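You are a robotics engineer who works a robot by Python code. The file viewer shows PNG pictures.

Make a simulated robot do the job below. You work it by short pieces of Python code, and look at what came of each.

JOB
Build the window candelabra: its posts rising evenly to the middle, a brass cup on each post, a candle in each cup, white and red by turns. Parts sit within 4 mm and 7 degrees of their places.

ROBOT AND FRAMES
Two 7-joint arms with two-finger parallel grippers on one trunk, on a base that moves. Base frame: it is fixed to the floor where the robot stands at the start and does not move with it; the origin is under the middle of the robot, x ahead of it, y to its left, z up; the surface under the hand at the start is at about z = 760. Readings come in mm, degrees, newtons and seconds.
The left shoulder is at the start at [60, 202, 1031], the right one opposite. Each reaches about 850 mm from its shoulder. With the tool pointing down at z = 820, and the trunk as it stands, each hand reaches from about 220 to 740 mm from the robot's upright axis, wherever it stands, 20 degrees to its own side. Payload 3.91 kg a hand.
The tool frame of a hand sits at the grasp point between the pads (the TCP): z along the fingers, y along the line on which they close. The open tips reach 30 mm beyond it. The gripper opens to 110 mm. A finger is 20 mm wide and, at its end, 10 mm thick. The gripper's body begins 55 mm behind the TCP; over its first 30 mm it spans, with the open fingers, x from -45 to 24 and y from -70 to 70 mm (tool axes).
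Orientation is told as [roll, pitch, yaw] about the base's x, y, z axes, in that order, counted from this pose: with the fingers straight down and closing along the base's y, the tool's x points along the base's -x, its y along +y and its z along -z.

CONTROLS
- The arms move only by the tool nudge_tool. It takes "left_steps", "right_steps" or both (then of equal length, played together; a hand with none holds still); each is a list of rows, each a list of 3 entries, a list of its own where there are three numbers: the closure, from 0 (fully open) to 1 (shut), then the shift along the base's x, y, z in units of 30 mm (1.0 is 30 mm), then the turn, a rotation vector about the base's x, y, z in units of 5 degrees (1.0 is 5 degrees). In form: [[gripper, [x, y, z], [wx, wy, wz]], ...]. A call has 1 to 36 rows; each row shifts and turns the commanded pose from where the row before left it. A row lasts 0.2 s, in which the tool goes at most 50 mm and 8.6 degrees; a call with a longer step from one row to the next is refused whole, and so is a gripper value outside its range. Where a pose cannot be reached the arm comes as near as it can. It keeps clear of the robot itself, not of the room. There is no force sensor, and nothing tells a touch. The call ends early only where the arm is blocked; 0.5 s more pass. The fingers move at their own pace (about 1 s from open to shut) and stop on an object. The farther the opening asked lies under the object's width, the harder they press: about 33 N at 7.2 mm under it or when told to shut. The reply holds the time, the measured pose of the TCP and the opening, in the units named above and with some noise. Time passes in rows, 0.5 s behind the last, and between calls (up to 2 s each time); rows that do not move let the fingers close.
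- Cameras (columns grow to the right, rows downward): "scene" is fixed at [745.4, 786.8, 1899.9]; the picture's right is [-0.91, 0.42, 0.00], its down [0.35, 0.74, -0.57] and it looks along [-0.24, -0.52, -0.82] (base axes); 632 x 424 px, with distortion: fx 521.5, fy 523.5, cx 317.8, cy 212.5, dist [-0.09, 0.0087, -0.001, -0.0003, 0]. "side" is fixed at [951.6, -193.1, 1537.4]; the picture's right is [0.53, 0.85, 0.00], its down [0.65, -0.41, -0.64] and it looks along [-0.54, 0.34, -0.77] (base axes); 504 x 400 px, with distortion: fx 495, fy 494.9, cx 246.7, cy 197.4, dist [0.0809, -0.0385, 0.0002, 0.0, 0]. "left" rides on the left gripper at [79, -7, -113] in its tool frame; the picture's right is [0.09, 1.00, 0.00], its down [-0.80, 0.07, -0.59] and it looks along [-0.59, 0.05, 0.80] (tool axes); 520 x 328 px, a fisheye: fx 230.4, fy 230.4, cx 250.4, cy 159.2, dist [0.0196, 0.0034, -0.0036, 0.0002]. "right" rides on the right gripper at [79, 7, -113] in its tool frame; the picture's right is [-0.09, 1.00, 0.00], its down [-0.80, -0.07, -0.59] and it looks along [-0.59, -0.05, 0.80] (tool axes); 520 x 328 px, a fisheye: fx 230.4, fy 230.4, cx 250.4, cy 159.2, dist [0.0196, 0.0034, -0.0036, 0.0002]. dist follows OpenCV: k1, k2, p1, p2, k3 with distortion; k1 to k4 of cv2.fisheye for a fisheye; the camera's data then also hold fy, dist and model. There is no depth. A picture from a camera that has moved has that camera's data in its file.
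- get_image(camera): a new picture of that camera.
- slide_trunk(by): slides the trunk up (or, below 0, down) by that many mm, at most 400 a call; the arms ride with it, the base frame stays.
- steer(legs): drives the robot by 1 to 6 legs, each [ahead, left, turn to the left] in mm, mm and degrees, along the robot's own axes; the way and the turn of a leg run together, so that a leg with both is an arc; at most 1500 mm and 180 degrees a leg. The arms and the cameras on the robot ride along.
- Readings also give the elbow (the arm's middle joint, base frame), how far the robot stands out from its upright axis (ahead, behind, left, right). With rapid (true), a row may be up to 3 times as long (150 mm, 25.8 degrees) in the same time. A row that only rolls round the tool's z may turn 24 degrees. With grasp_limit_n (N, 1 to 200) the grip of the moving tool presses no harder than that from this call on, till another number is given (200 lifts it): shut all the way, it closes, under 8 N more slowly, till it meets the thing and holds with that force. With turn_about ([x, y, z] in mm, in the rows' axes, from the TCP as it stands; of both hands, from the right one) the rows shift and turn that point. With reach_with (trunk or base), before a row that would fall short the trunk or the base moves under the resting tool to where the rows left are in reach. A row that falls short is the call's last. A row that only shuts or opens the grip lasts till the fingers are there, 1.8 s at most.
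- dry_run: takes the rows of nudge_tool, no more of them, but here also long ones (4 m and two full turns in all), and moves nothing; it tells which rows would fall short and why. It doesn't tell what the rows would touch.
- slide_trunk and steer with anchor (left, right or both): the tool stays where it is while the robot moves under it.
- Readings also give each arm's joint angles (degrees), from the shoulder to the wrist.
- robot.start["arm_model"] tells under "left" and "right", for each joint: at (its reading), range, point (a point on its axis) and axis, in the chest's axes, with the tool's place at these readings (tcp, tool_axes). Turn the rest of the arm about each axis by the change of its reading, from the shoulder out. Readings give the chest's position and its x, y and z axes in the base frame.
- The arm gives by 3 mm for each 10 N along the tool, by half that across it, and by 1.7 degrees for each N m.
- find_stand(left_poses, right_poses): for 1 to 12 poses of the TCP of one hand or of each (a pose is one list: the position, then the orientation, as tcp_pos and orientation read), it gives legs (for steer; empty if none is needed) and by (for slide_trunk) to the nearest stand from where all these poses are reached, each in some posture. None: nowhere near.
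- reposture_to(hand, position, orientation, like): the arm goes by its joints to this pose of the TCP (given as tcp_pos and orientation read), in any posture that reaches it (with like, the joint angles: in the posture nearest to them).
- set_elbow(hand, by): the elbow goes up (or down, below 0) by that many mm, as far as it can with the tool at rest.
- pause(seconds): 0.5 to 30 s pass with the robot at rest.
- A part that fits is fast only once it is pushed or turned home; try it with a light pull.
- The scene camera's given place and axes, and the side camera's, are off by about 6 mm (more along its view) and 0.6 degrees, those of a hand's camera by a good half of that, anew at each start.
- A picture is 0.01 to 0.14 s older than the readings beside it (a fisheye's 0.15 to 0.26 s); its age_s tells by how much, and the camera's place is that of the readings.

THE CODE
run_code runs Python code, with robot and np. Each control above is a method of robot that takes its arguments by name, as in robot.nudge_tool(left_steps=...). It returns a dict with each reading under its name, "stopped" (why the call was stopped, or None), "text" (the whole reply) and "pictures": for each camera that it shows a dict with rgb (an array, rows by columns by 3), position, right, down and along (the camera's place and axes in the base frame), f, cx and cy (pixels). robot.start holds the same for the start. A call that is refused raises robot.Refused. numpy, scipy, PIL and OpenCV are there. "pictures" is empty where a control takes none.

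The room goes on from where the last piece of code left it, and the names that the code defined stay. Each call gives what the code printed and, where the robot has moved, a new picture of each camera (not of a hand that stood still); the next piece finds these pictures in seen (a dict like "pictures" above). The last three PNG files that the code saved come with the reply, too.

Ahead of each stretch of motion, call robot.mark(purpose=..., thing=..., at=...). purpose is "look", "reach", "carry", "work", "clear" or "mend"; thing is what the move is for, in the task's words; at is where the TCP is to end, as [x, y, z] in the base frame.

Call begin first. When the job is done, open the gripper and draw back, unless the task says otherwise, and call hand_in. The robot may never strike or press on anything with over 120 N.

Request:
begin()

```text
The code runs in /workdir/runs/start0.
t: 0.0
left_tcp_pos: [438.9, 416.4, 1041.1]
left_orientation: [0.0, -0.1, 0.0]
left_gripper_width: 109.9
left_joint angles: [15.0, 15.5, -2.2, 84.3, -19.8, 74.8, -12.7]
left_elbow: [146.6, 336.2, 1326.7]
right_tcp_pos: [364.9, -84.7, 1044.8]
right_orientation: [-0.1, -0.1, -0.1]
right_gripper_width: 110.2
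right_joint angles: [-27.3, 14.3, 2.1, 106.7, -18.6, 69.9, 37.5]
right_elbow: [130.8, -278.6, 1351.7]
trunk travel left (down, up): [-475.0, 115.0]
robot x, y, heading: [0.1, 0.9, 0.1]
stands out: [484.0, 288.0, 485.0, 334.0]
chest position: [-2.5, 11.3, 1032.3]
chest axes: [[1.0, -0.0002, 0.002], [0.0002, 0.9999, -0.0106], [-0.002, 0.0106, 0.9999]]
at 0 s; pictures: scene, right, left, side
```

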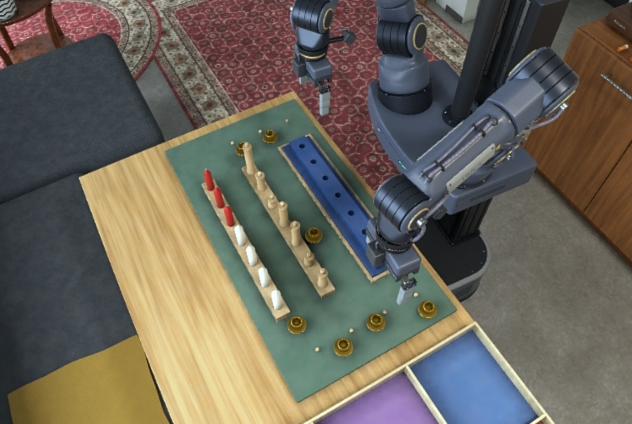

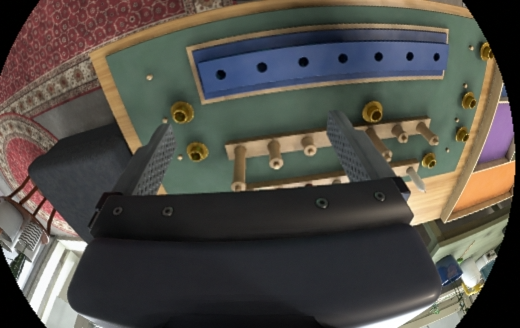

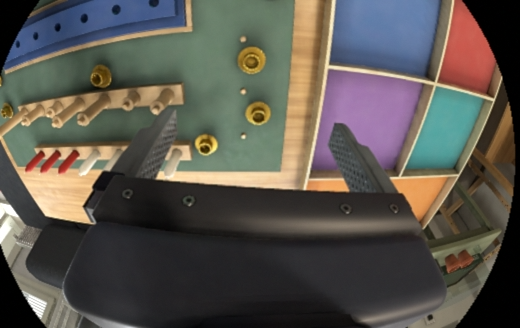

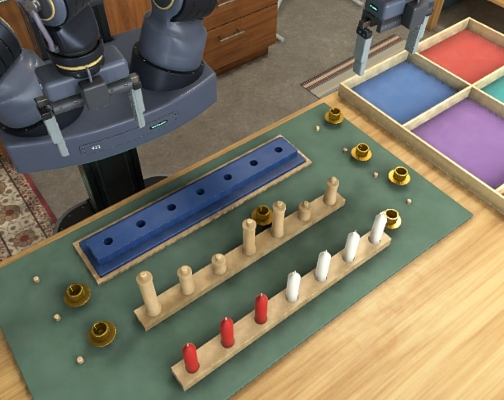

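```python
from PIL import Image
import cv2, json
print(robot.start.keys())
P0=robot.start['pictures']
for k,v in P0.items():
    print(k,{a:(b if a!='rgb' else b.shape) for a,b in v.items()})
def big(rgb,name,box=None,s=3):
    im=Image.fromarray(rgb)
    if box: im=im.crop(box)
    im=im.resize((im.width*s,im.height*s),Image.BICUBIC); im.save(name)
big(P0['scene']['rgb'],'scene.png',(150,80,490,410),4)
big(P0['side']['rgb'],'side.png',(0,80,504,400),3)
big(P0['right']['rgb'],'right.png',(80,0,520,240),3)
print(robot.start['arm_model'])
```

```text
dict_keys(['stopped', 'text', 't', 'left_tcp_pos', 'left_orientation', 'left_gripper_width', 'left_joint angles', 'left_elbow', 'right_tcp_pos', 'right_orientation', 'right_gripper_width', 'right_joint angles', 'right_elbow', 'trunk travel left (down, up)', 'robot x, y, heading', 'stands out', 'chest position', 'chest axes', 'pictures', 'arm_model'])
scene {'position': array([ 745.4,  786.8, 1899.9]), 'right': array([-0.9072,  0.4206,  0.    ]), 'down': array([ 0.3452,  0.7445, -0.5715]), 'along': array([-0.2404, -0.5185, -0.8206]), 'f': 521.5, 'cx': 317.8, 'cy': 212.5, 'fy': 523.5, 'dist': array([-0.09  ,  0.0087, -0.001 , -0.0003,  0.    ]), 'model': 'radial', 'age_s': 0.049, 'rgb': (424, 632, 3)}
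right {'position': array([ 286.1,  -78.8, 1156.8]), 'right': array([ 8.760e-02,  9.962e-01, -9.000e-04]), 'down': array([ 0.7995, -0.0698,  0.5966]), 'along': array([ 0.5943, -0.053 , -0.8025]), 'f': 230.4, 'cx': 250.4, 'cy': 159.2, 'fy': 230.4, 'dist': array([ 0.0196,  0.0034, -0.0036,  0.0002]), 'model': 'fisheye', 'age_s': 0.239, 'rgb': (328, 520, 3)}
left {'position': array([ 360.4,  409.2, 1153.4]), 'right': array([-0.0887,  0.996 , -0.0011]), 'down': array([0.7997, 0.0718, 0.5961]), 'along': array([ 0.5939,  0.052 , -0.8029]), 'f': 230.4, 'cx': 250.4, 'cy': 159.2, 'fy': 230.4, 'dist': array([ 0.0196,  0.0034, -0.0036,  0.0002]), 'model': 'fisheye', 'age_s': 0.26, 'rgb': (328, 520, 3)}
side {'position': array([ 951.6, -193.1, 1537.4]), 'right': array([0.5325, 0.8465, 0.    ]), 'down': array([ 0.6509, -0.4095, -0.6393]), 'along': array([-0.5411,  0.3404, -0.769 ]), 'f': 495.0, 'cx': 246.7, 'cy': 197.4, 'fy': 494.9, 'dist': array([ 0.0809, -0.0385,  0.0002,  0.    ,  0.    ]), 'model': 'radial', 'age_s': 0.029, 'rgb': (400, 504, 3)}
{'left': {'at': [14.99, 15.47, -2.17, 84.35, -19.84, 74.79, -12.7], 'range': [[-129.0, 129.0], [-84.0, 118.0], [-147.0, 147.0], [2.0, 152.0], [-164.0, 164.0], [-115.0, 115.0], [-172.0, 172.0]], 'point': [[61.8, 136.9, -151.1], [62.1, 190.5, 0.7], [88.4, 229.6, 90.5], [149.8, 320.9, 299.9], [243.7, 342.6, 274.0], [443.3, 388.8, 219.0], [443.2, 390.3, 149.0]], 'axis': [[0.0019, 0.3329, 0.943], [-0.2593, 0.9109, -0.3211], [-0.2595, -0.3859, -0.8853], [-0.2944, 0.9047, -0.3081], [-0.9409, -0.2178, 0.2595], [-0.22, 0.9753, 0.0209], [0.0018, -0.021, 0.9998]], 'slides': [False, False, False, False, False, False, False], 'tcp': [443.0, 393.1, 14.0], 'tool_axes': [[-1.0, -0.0001, 0.0018], [-0.0001, 0.9998, 0.021], [-0.0018, 0.021, -0.9998]]}, 'right':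 {'at': [-27.33, 14.29, 2.08, 106.68, -18.58, 69.94, 37.5], 'range': [[-129.0, 129.0], [-84.0, 118.0], [-147.0, 147.0], [2.0, 152.0], [-164.0, 164.0], [-115.0, 115.0], [-172.0, 172.0]], 'point': [[61.8, -155.5, -154.2], [62.1, -212.3, -3.6], [84.5, -236.3, 92.4], [136.8, -292.1, 316.3], [211.1, -234.3, 283.0], [369.1, -111.6, 212.4], [369.0, -110.2, 142.4]], 'axis': [[-0.0019, 0.3529, -0.9357], [-0.4585, 0.8312, 0.3144], [0.2211, -0.2359, 0.9463], [-0.4894, 0.8124, 0.3169], [0.7446, 0.5785, -0.333], [-0.6086, 0.7933, 0.0174], [-0.0022, 0.0202, -0.9998]], 'slides': [False, False, False, False, False, False, False], 'tcp': [368.7, -107.5, 7.4], 'tool_axes': [[-1.0, 0.0002, 0.0022], [0.0003, 0.9998, 0.0202], [-0.0022, 0.0202, -0.9998]]}}
at 0 s; pictures: scene.png, side.png, right.png
```

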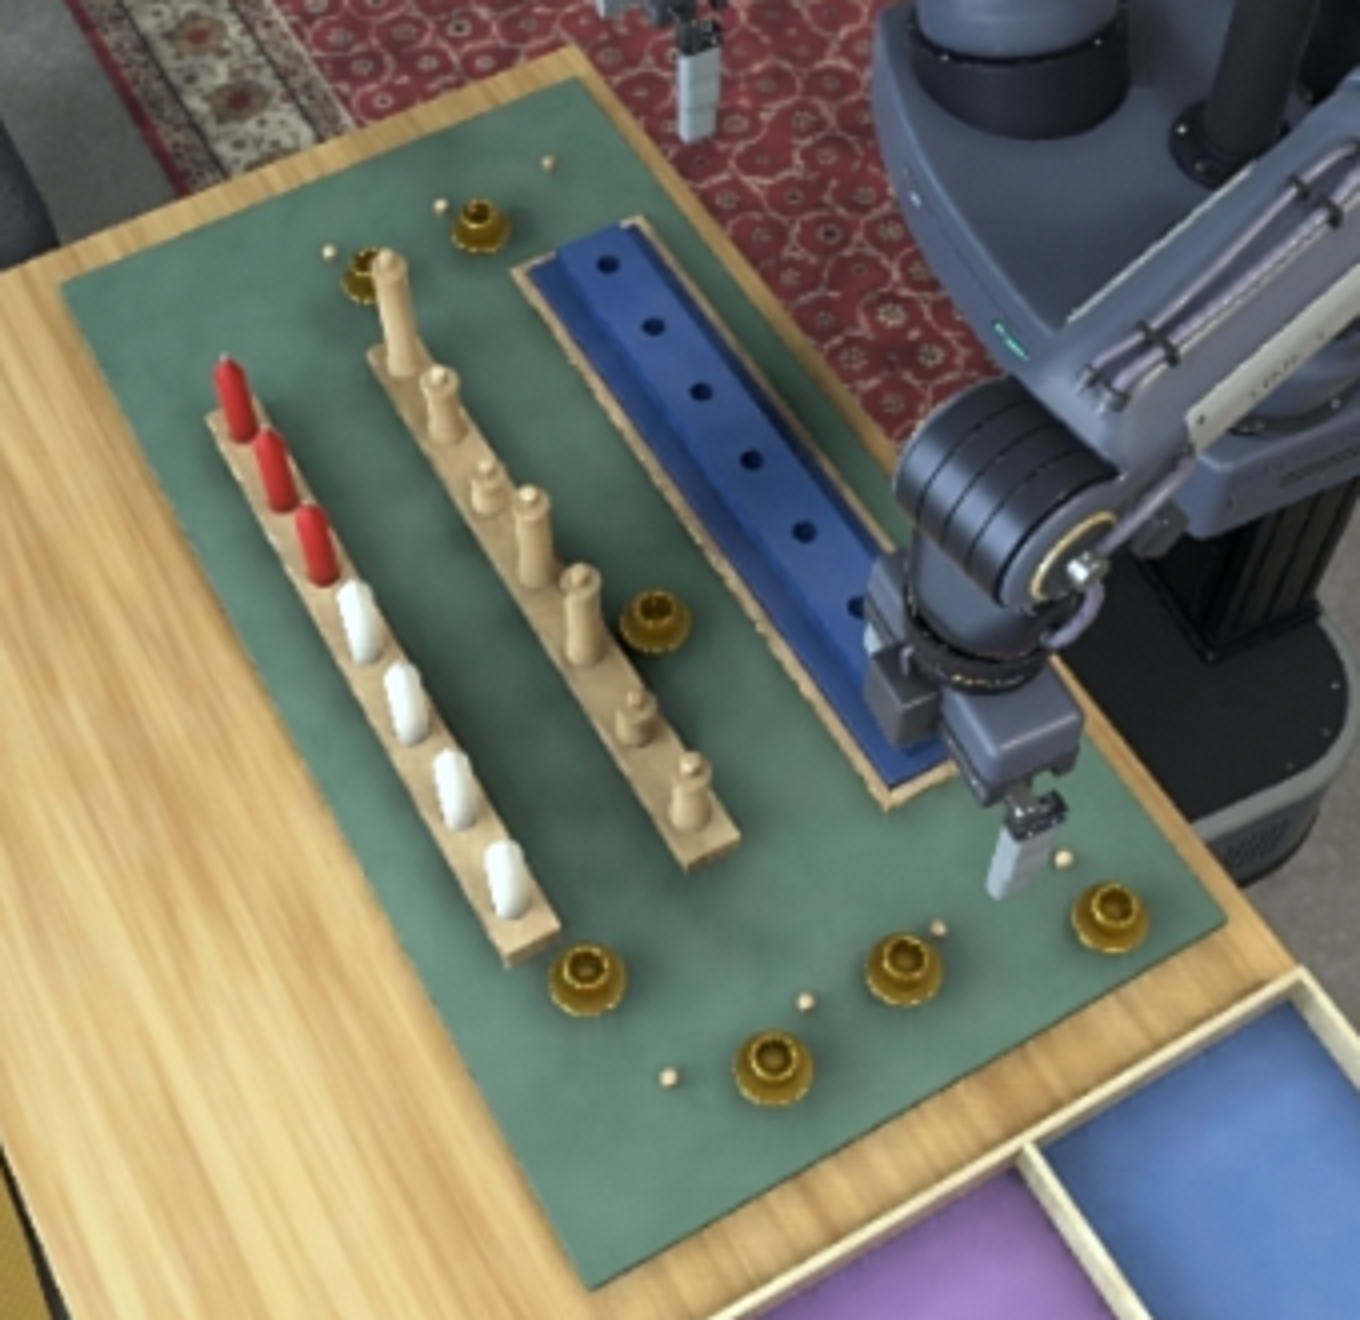

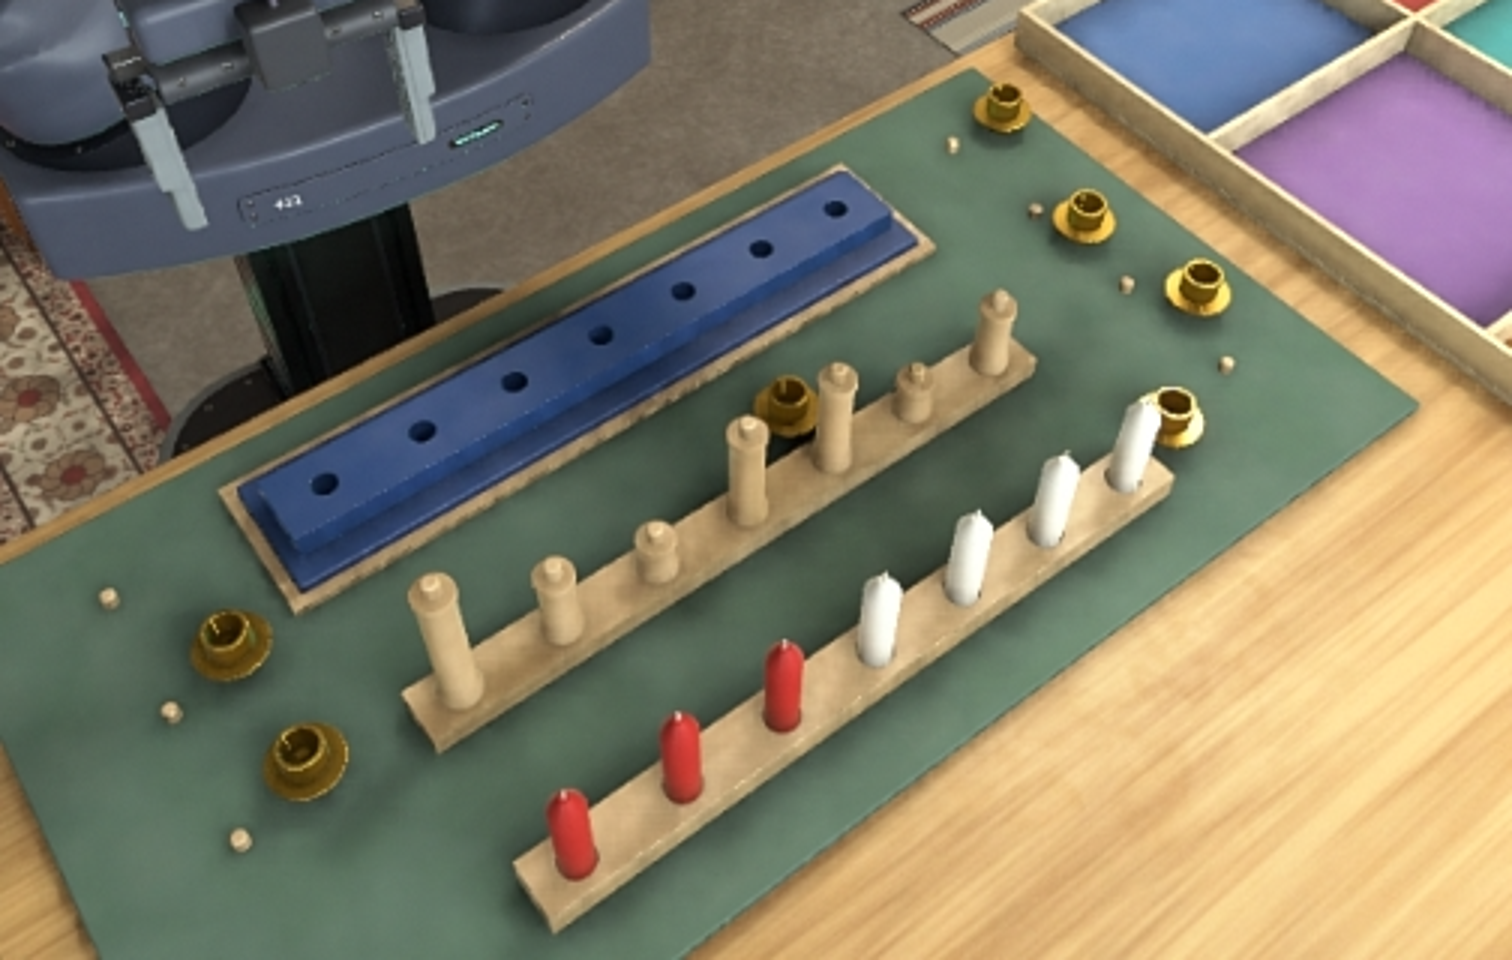

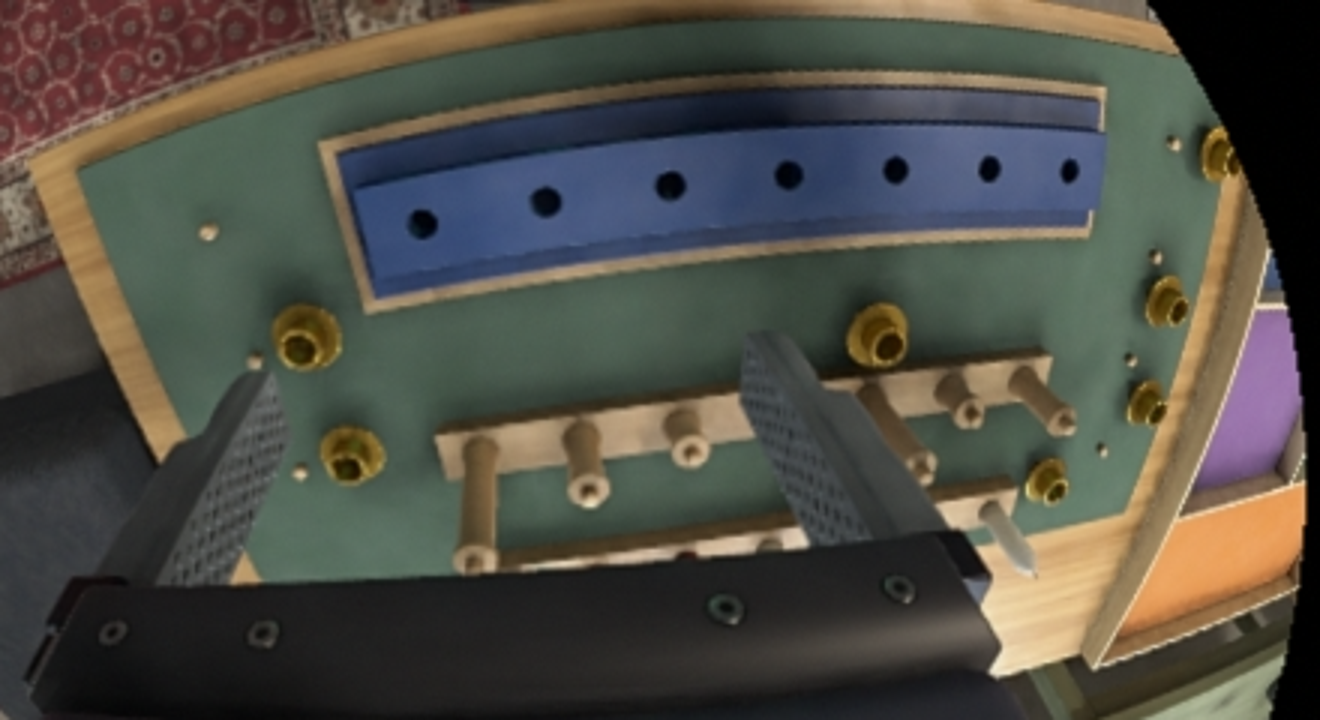

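```python
def grab(cam,n=6):
    L=[robot.get_image(camera=cam)['pictures'][cam] for i in range(n)]
    p=dict(L[-1]); p['rgb']=np.mean([l['rgb'].astype(float) for l in L],0).round().astype(np.uint8)
    for k in ['position','right','down','along']:
        p[k]=np.mean([l[k] for l in L],0)
    p['name']=cam
    return p
A0={c:grab(c,8) for c in ['scene','side','left','right']}
r=robot.get_image(camera='left'); print(r['text'])
def Rm(p):
    M=np.array([p['right'],p['down'],p['along']],float)
    U,S,Vt=np.linalg.svd(M); return U@Vt
def proj(p,X):
    X=np.atleast_2d(np.array(X,float)); c=(X-p['position'])@Rm(p).T
    d=p['dist']
    if p['model']=='fisheye':
        r=np.hypot(c[:,0],c[:,1])+1e-12; th=np.arctan2(r,c[:,2])
        td=th*(1+d[0]*th**2+d[1]*th**4+d[2]*th**6+d[3]*th**8)
        x=c[:,0]/r*td; y=c[:,1]/r*td
    else:
        a=c[:,0]/c[:,2]; b=c[:,1]/c[:,2]; r2=a*a+b*b
        k=1+d[0]*r2+d[1]*r2**2+d[4]*r2**3
        x=a*k+2*d[2]*a*b+d[3]*(r2+2*a*a); y=b*k+d[2]*(r2+2*b*b)+2*d[3]*a*b
    return np.stack([p['f']*x+p['cx'],p['fy']*y+p['cy']],1)
def ray(p,uv):
    uv=np.atleast_2d(np.array(uv,float)); d=p['dist']
    x=(uv[:,0]-p['cx'])/p['f']; y=(uv[:,1]-p['cy'])/p['fy']
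    if p['model']=='fisheye':
        td=np.hypot(x,y)+1e-12; th=td.copy()
        for i in range(20): th=td/(1+d[0]*th**2+d[1]*th**4+d[2]*th**6+d[3]*th**8)
        c=np.stack([x/td*np.sin(th),y/td*np.sin(th),np.cos(th)],1)
    else:
        a=x.copy();b=y.copy()
        for i in range(20):
            r2=a*a+b*b;k=1+d[0]*r2+d[1]*r2**2+d[4]*r2**3
            a,b=(x-2*d[2]*a*b-d[3]*(r2+2*a*a))/k,(y-d[2]*(r2+2*b*b)-2*d[3]*a*b)/k
        c=np.stack([a,b,np.ones_like(a)],1); c/=np.linalg.norm(c,axis=1)[:,None]
    return c@Rm(p)
def onz(p,uv,z):
    r=ray(p,uv); t=(z-p['position'][2])/r[:,2]; return p['position']+r*t[:,None]
def tri(obs):
    A=np.zeros((3,3));b=np.zeros(3)
    for p,uv in obs:
        r=ray(p,uv)[0];M=np.eye(3)-np.outer(r,r);A+=M;b+=M@p['position']
    X=np.linalg.solve(A,b)
    return X,[np.round(proj(p,X)[0]-uv,1) for p,uv in obs]
from PIL import ImageDraw
def zoom(p,name,box,s=6,pts=None,grid=10,gamma=1.0):
    rgb=p['rgb']
    if gamma!=1: rgb=(255*(rgb/255.)**gamma).astype(np.uint8)
    im=Image.fromarray(rgb).crop(box); im=im.resize((im.width*s,im.height*s),Image.BICUBIC)
    d=ImageDraw.Draw(im)
    f=lambda u,v:((u-box[0]+.5)*s,(v-box[1]+.5)*s)
    if grid:
        for u in range(-(-box[0]//grid)*grid,box[2],grid):
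            x,_=f(u,0); d.line([(x,0),(x,6)],fill='yellow'); d.text((x+2,6),str(u),fill='yellow')
        for v in range(-(-box[1]//grid)*grid,box[3],grid):
            _,y=f(0,v); d.line([(0,y),(6,y)],fill='yellow'); d.text((8,y-5),str(v),fill='yellow')
    if pts is not None:
        for u,v in pts:
            x,y=f(u,v); d.ellipse([x-1.5,y-1.5,x+1.5,y+1.5],fill='magenta')
    if name: im.save(name)
    return im
np.set_printoptions(suppress=True,precision=2,linewidth=160)
zoom(A0['side'],'a.png',(120,165,360,340),6)
zoom(A0['left'],'b.png',(0,0,300,200),5)
zoom(A0['side'],'c.png',(280,95,430,260),8)
```

```text
taken
at 0 s; pictures: a.png, b.png, c.png
```

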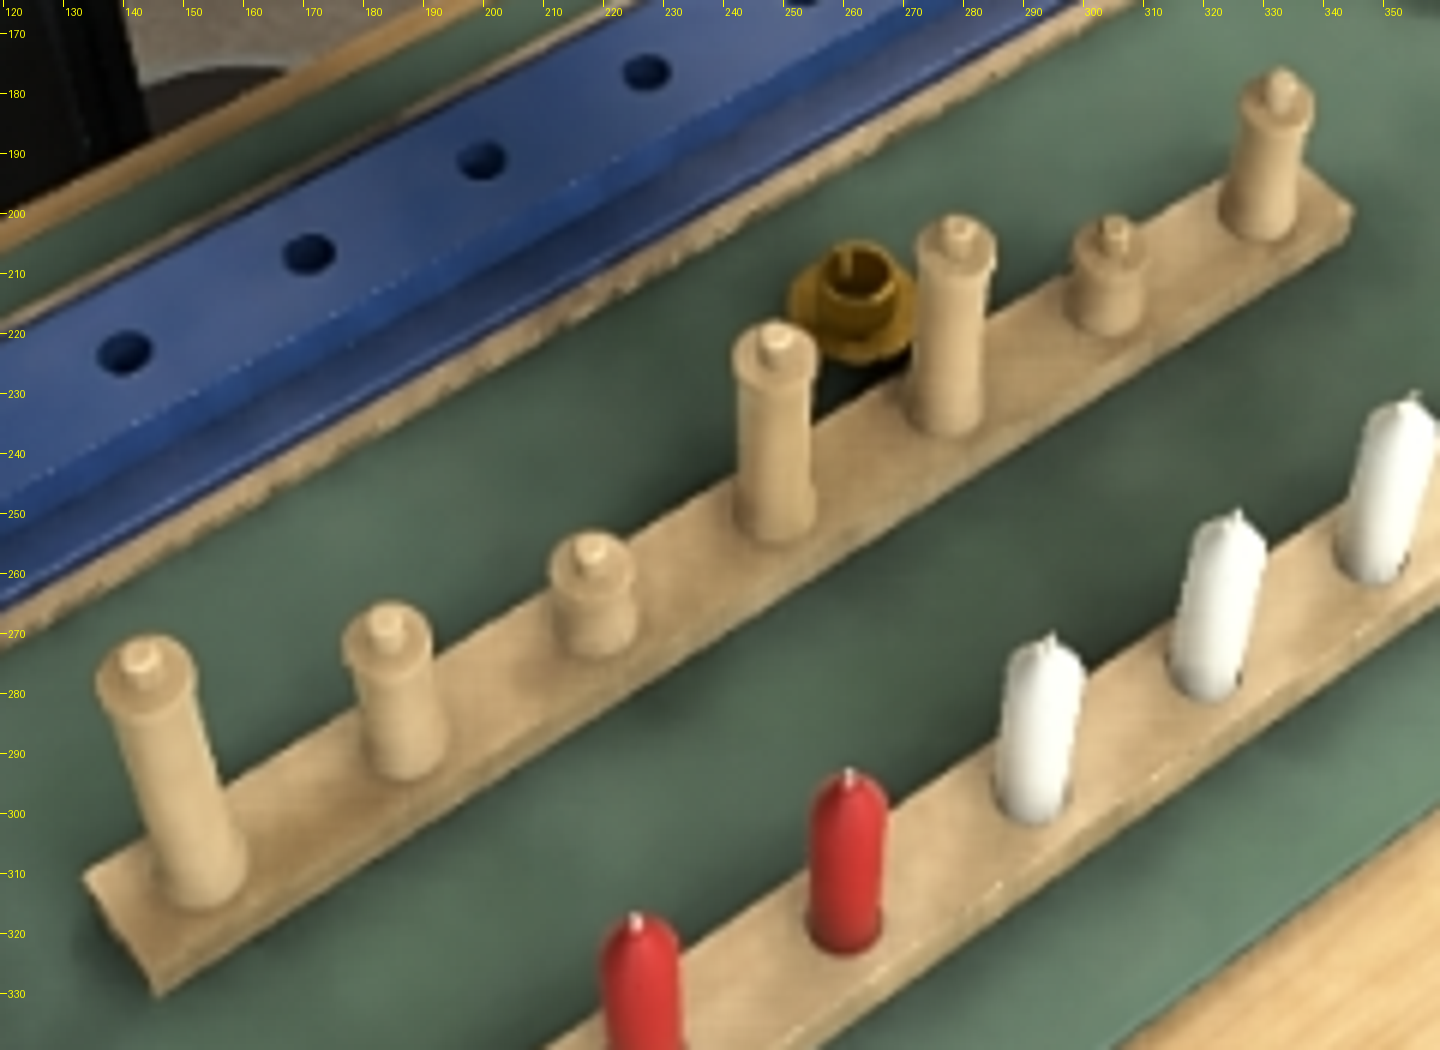

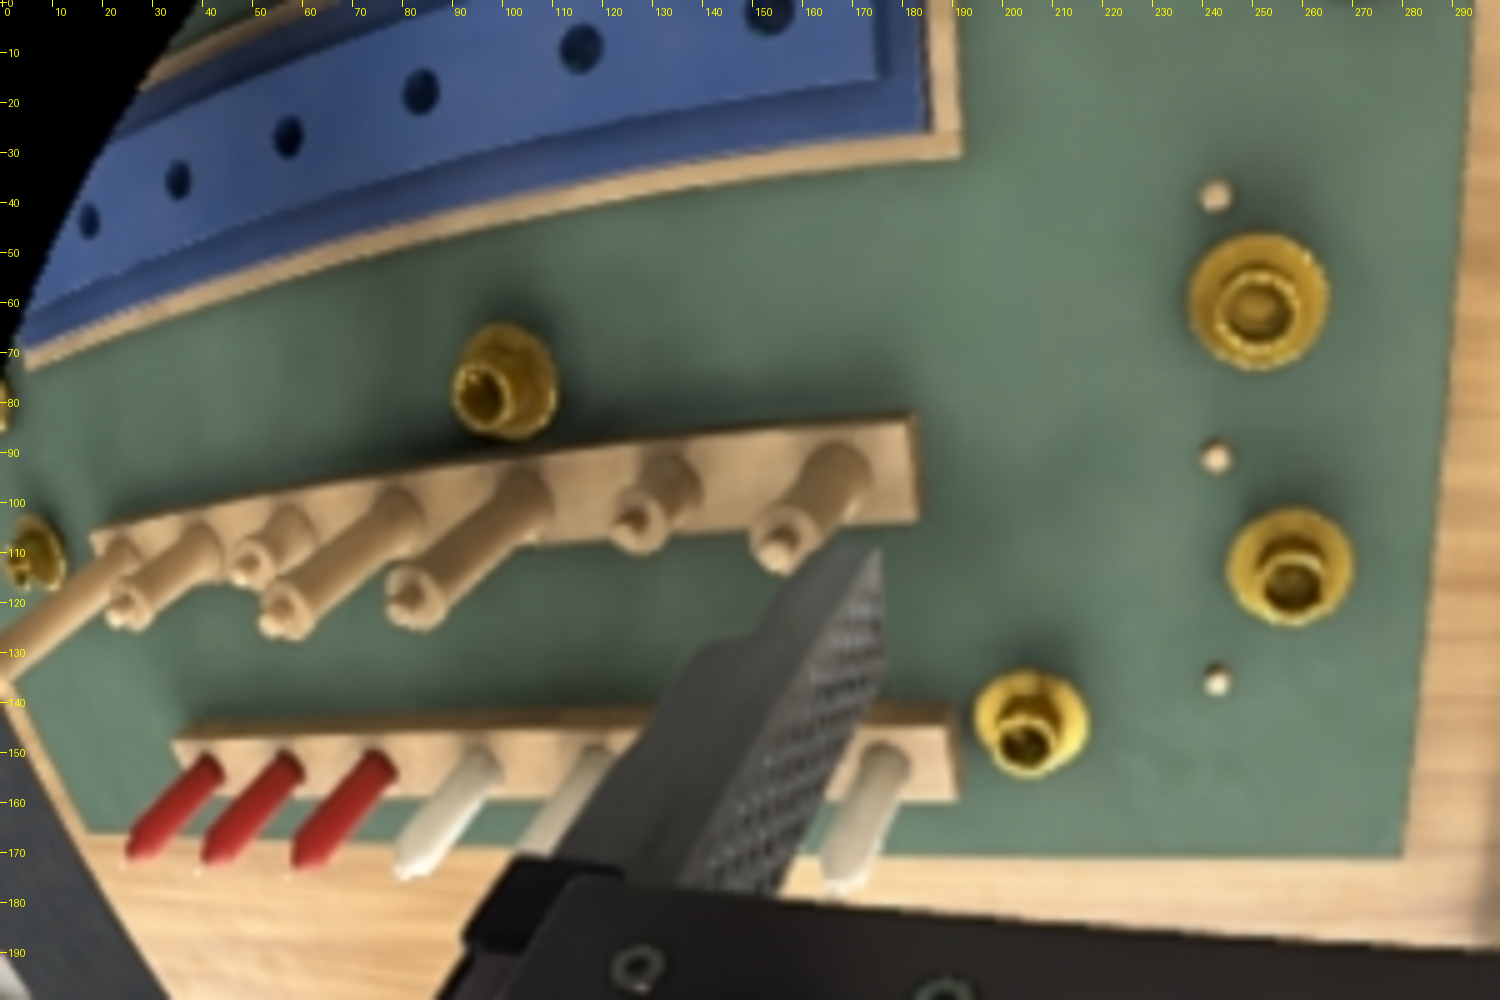

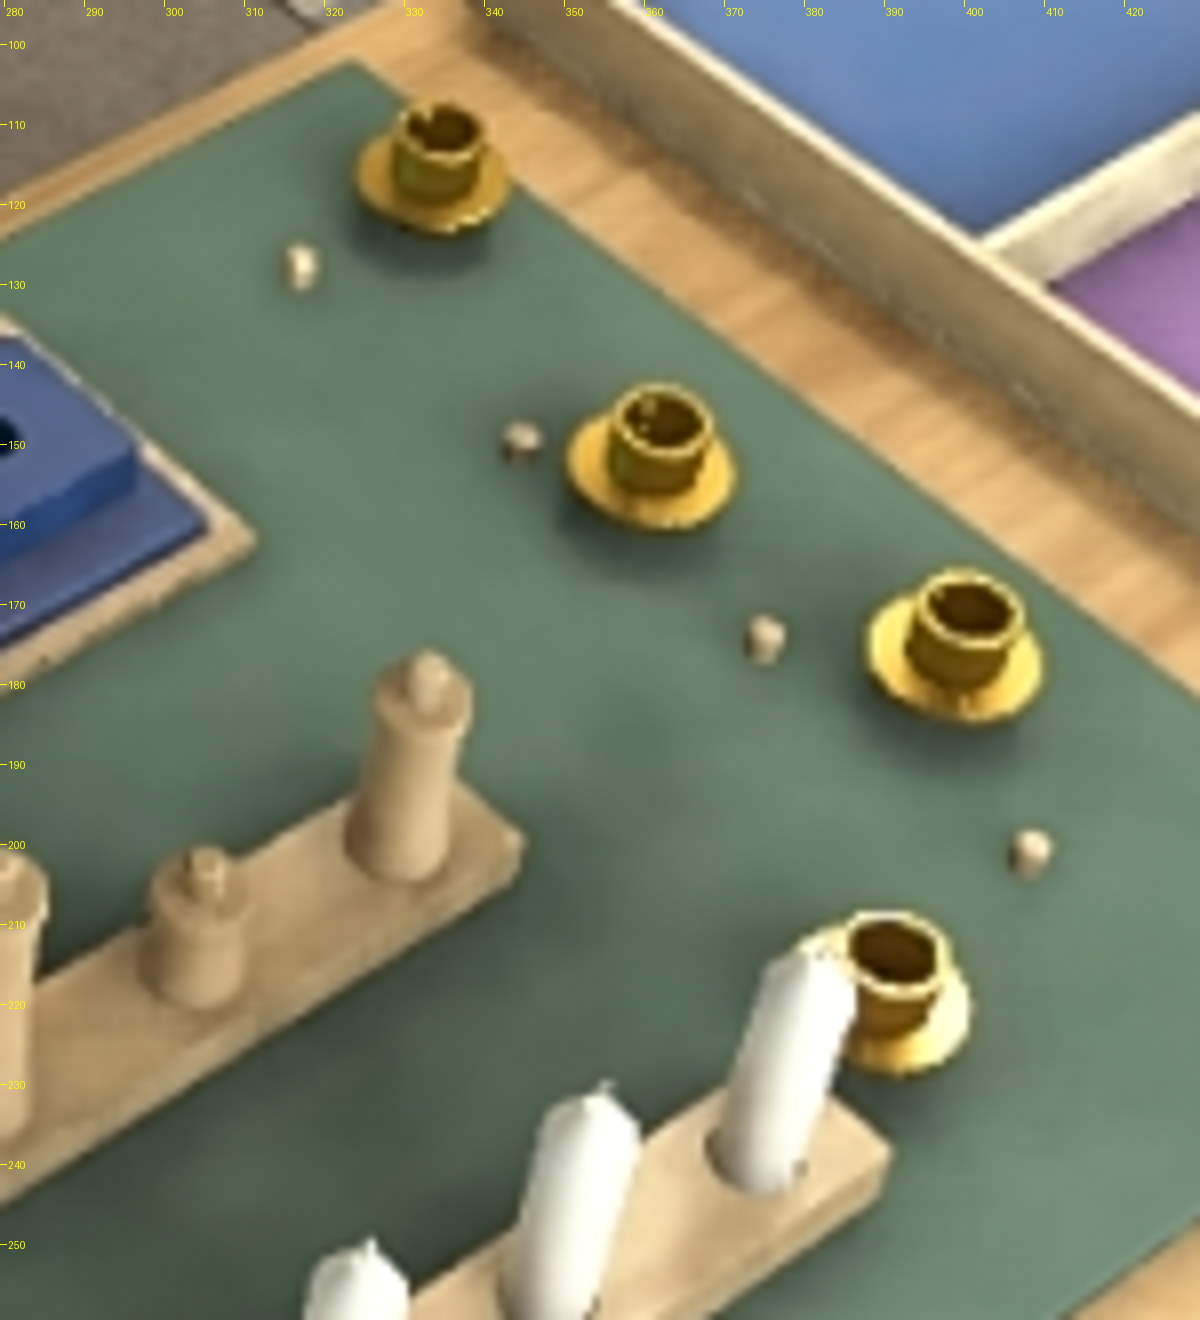

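```python
zoom(A0['scene'],'a.png',(160,95,360,270),7)
zoom(A0['scene'],'b.png',(240,230,460,405),7)
zoom(A0['side'],'c.png',(20,225,280,400),6)
```

```text
at 0 s; pictures: a.png, b.png, c.png
```

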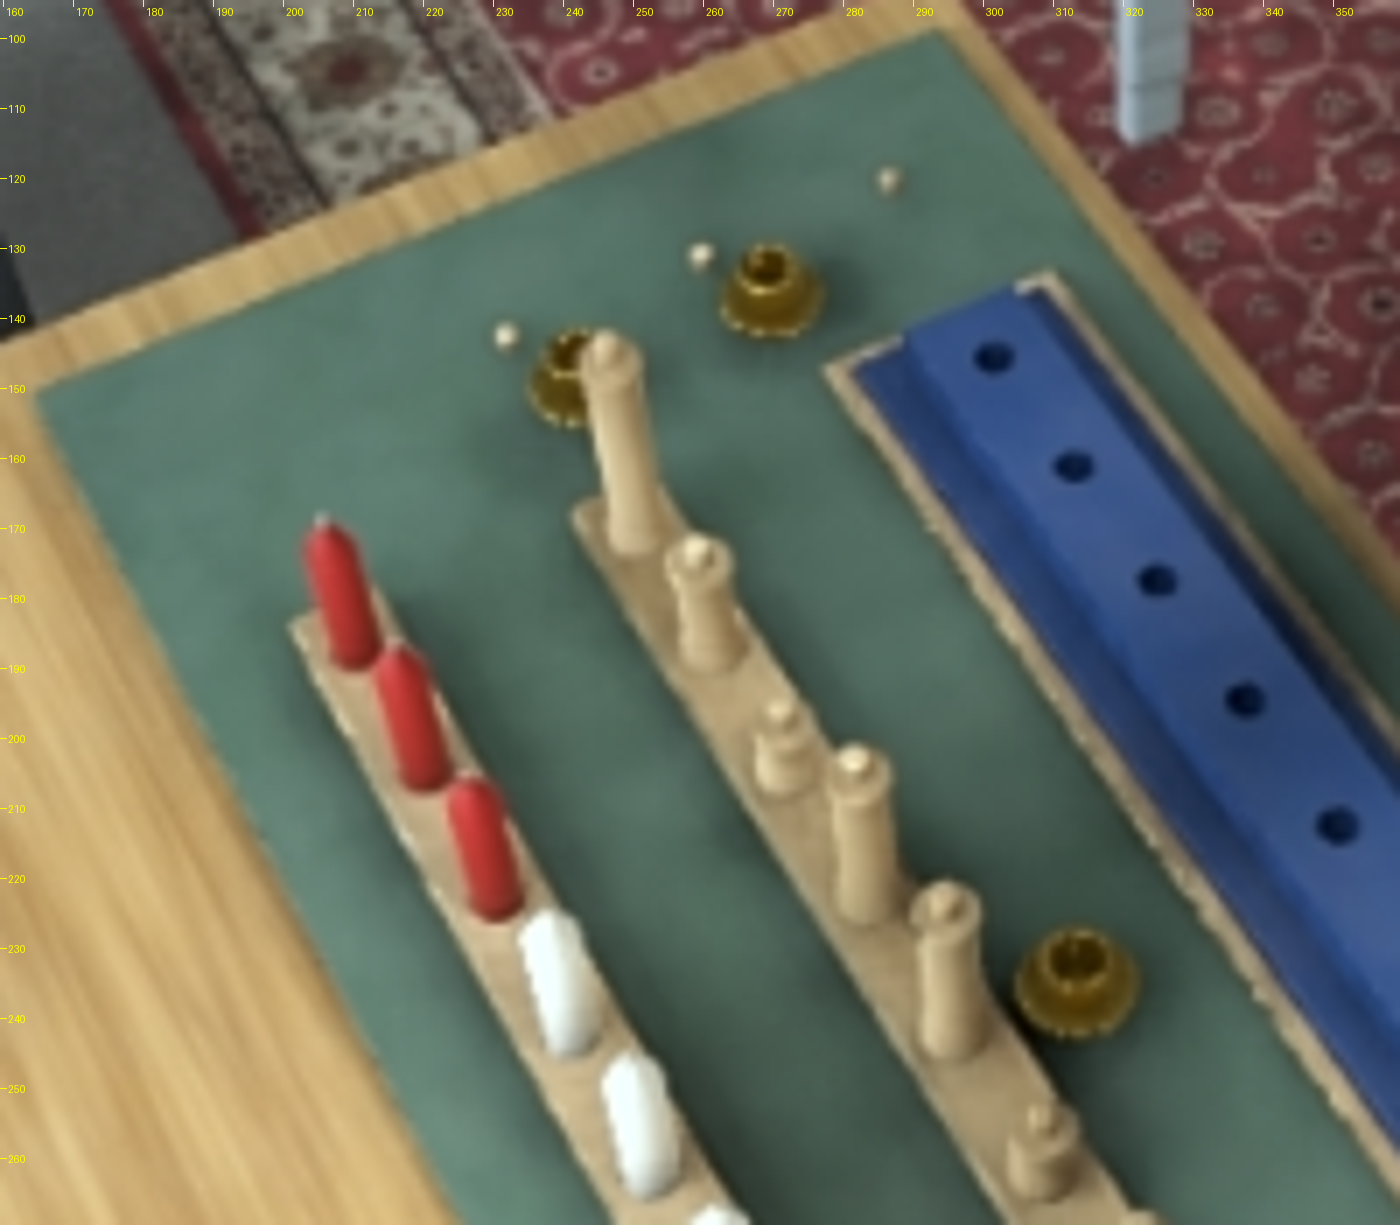

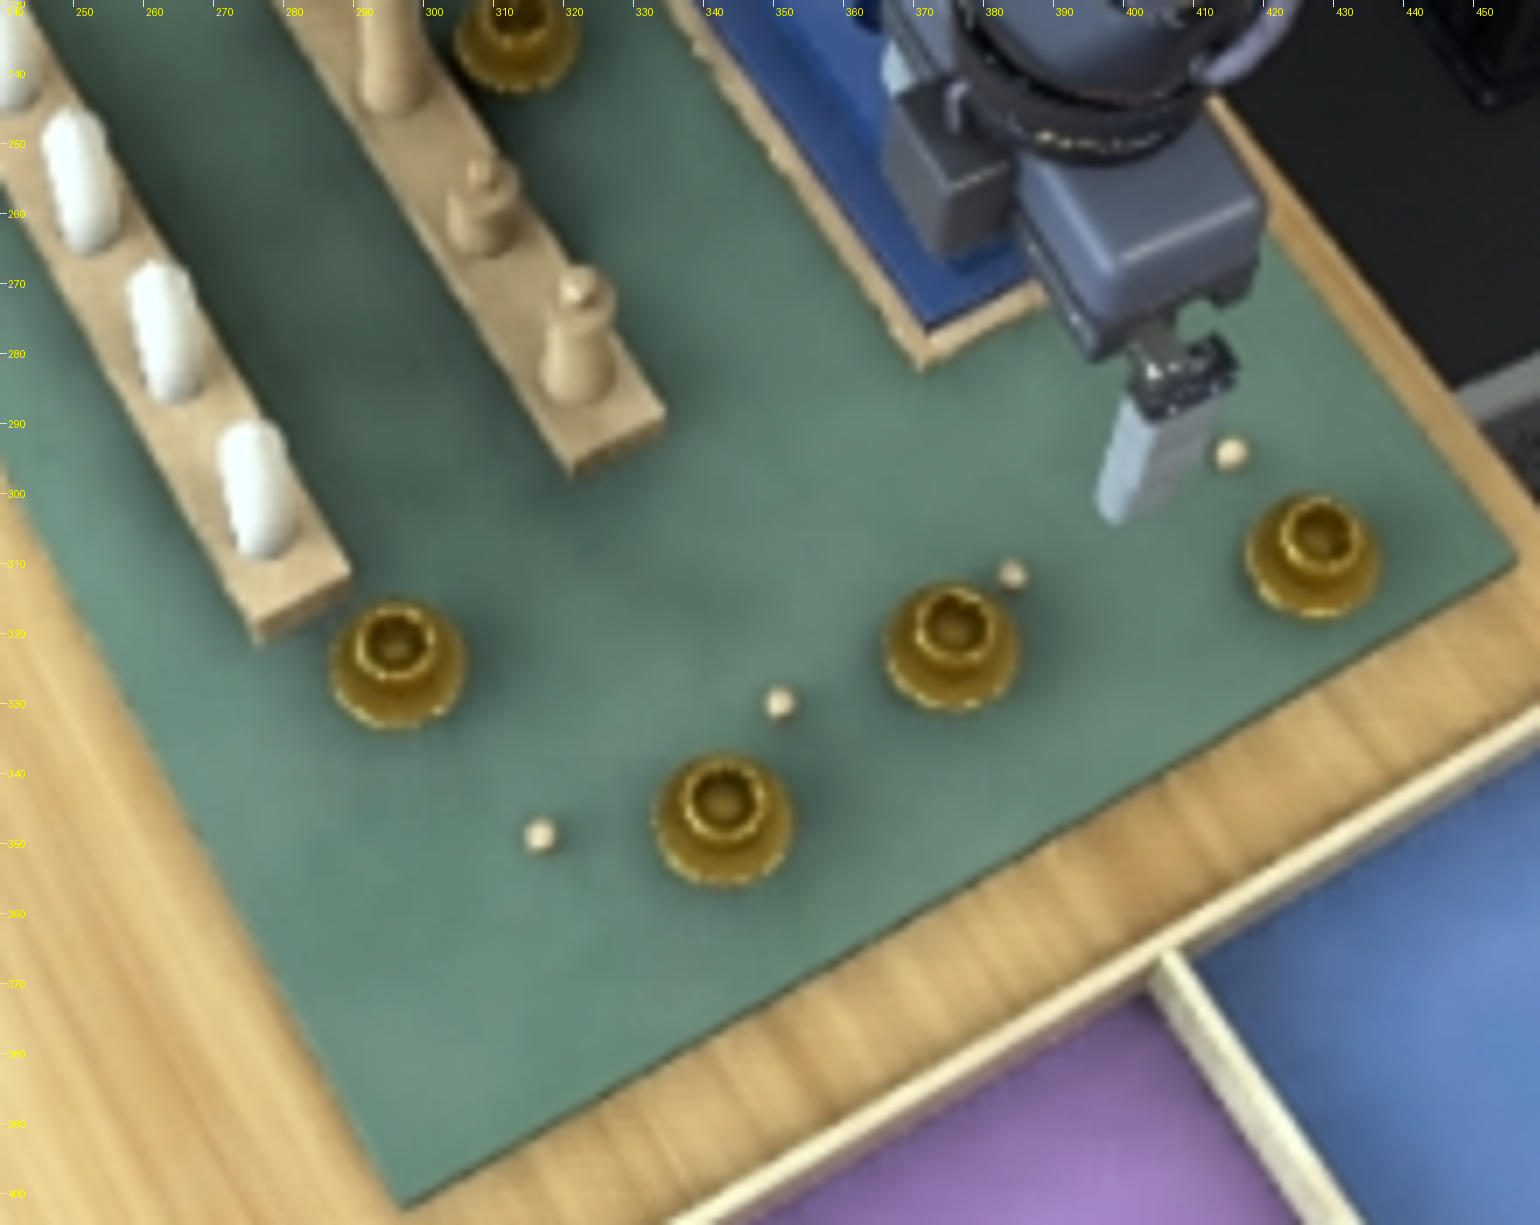

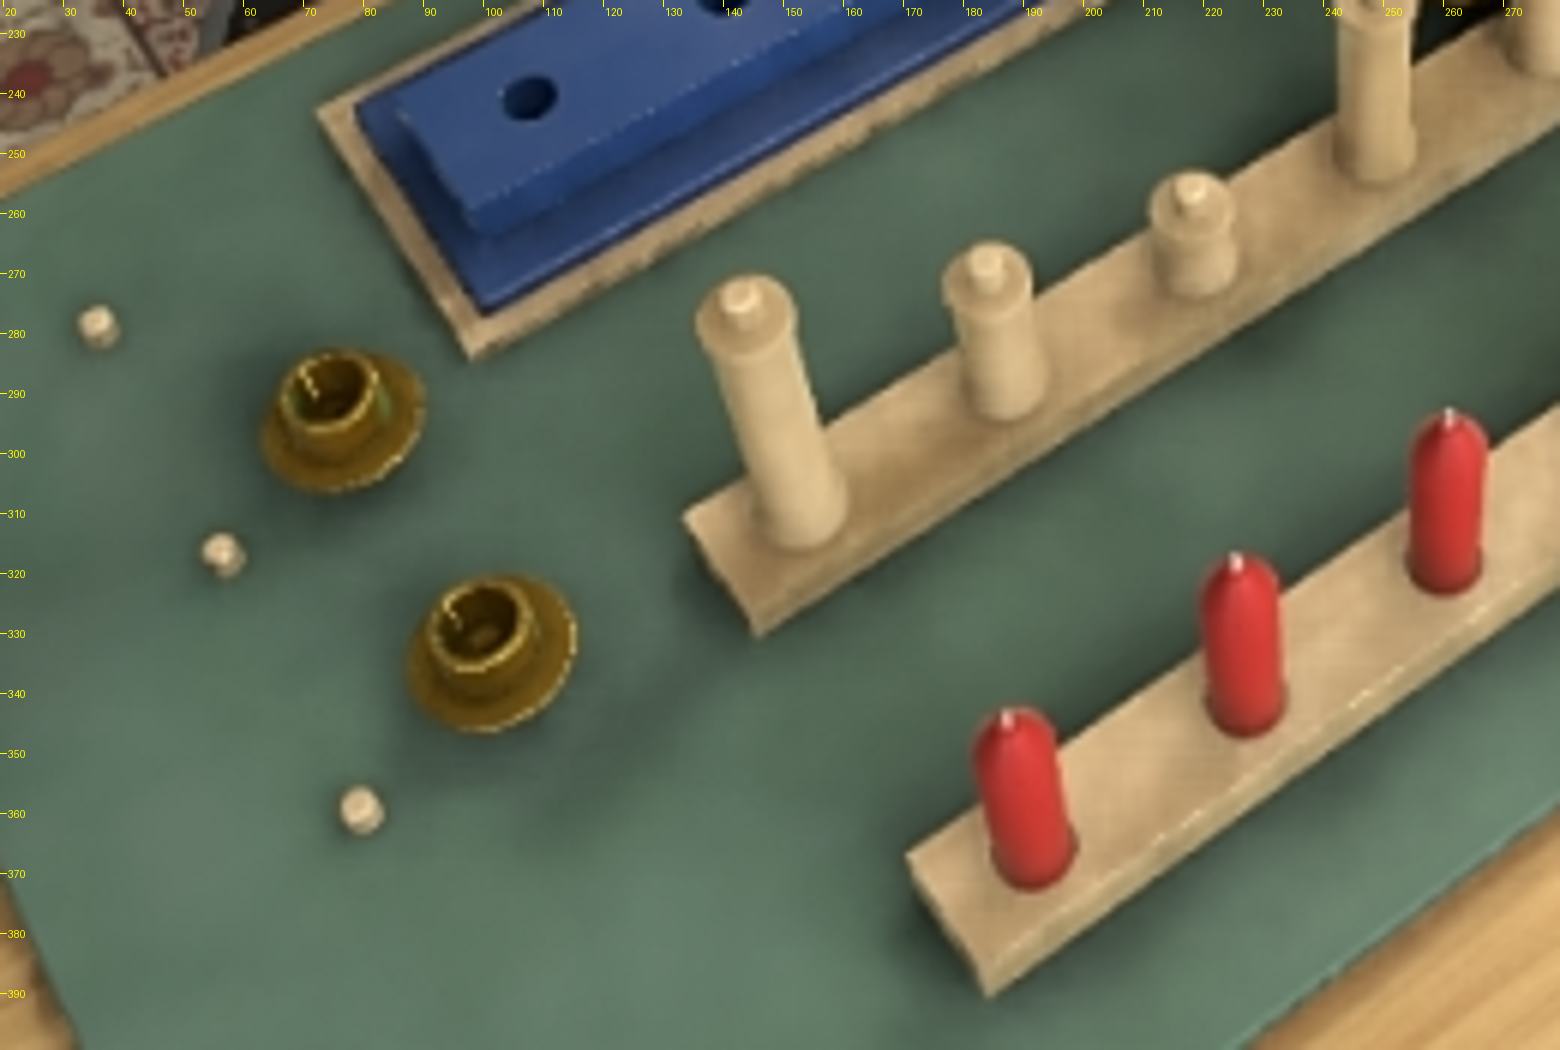

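```python
zoom(A0['right'],'a.png',(95,30,330,200),6)
zoom(A0['right'],'b.png',(320,10,510,200),7)
zoom(A0['side'],'c.png',(60,125,320,290),6)
```

```text
at 0 s; pictures: a.png, b.png, c.png
```

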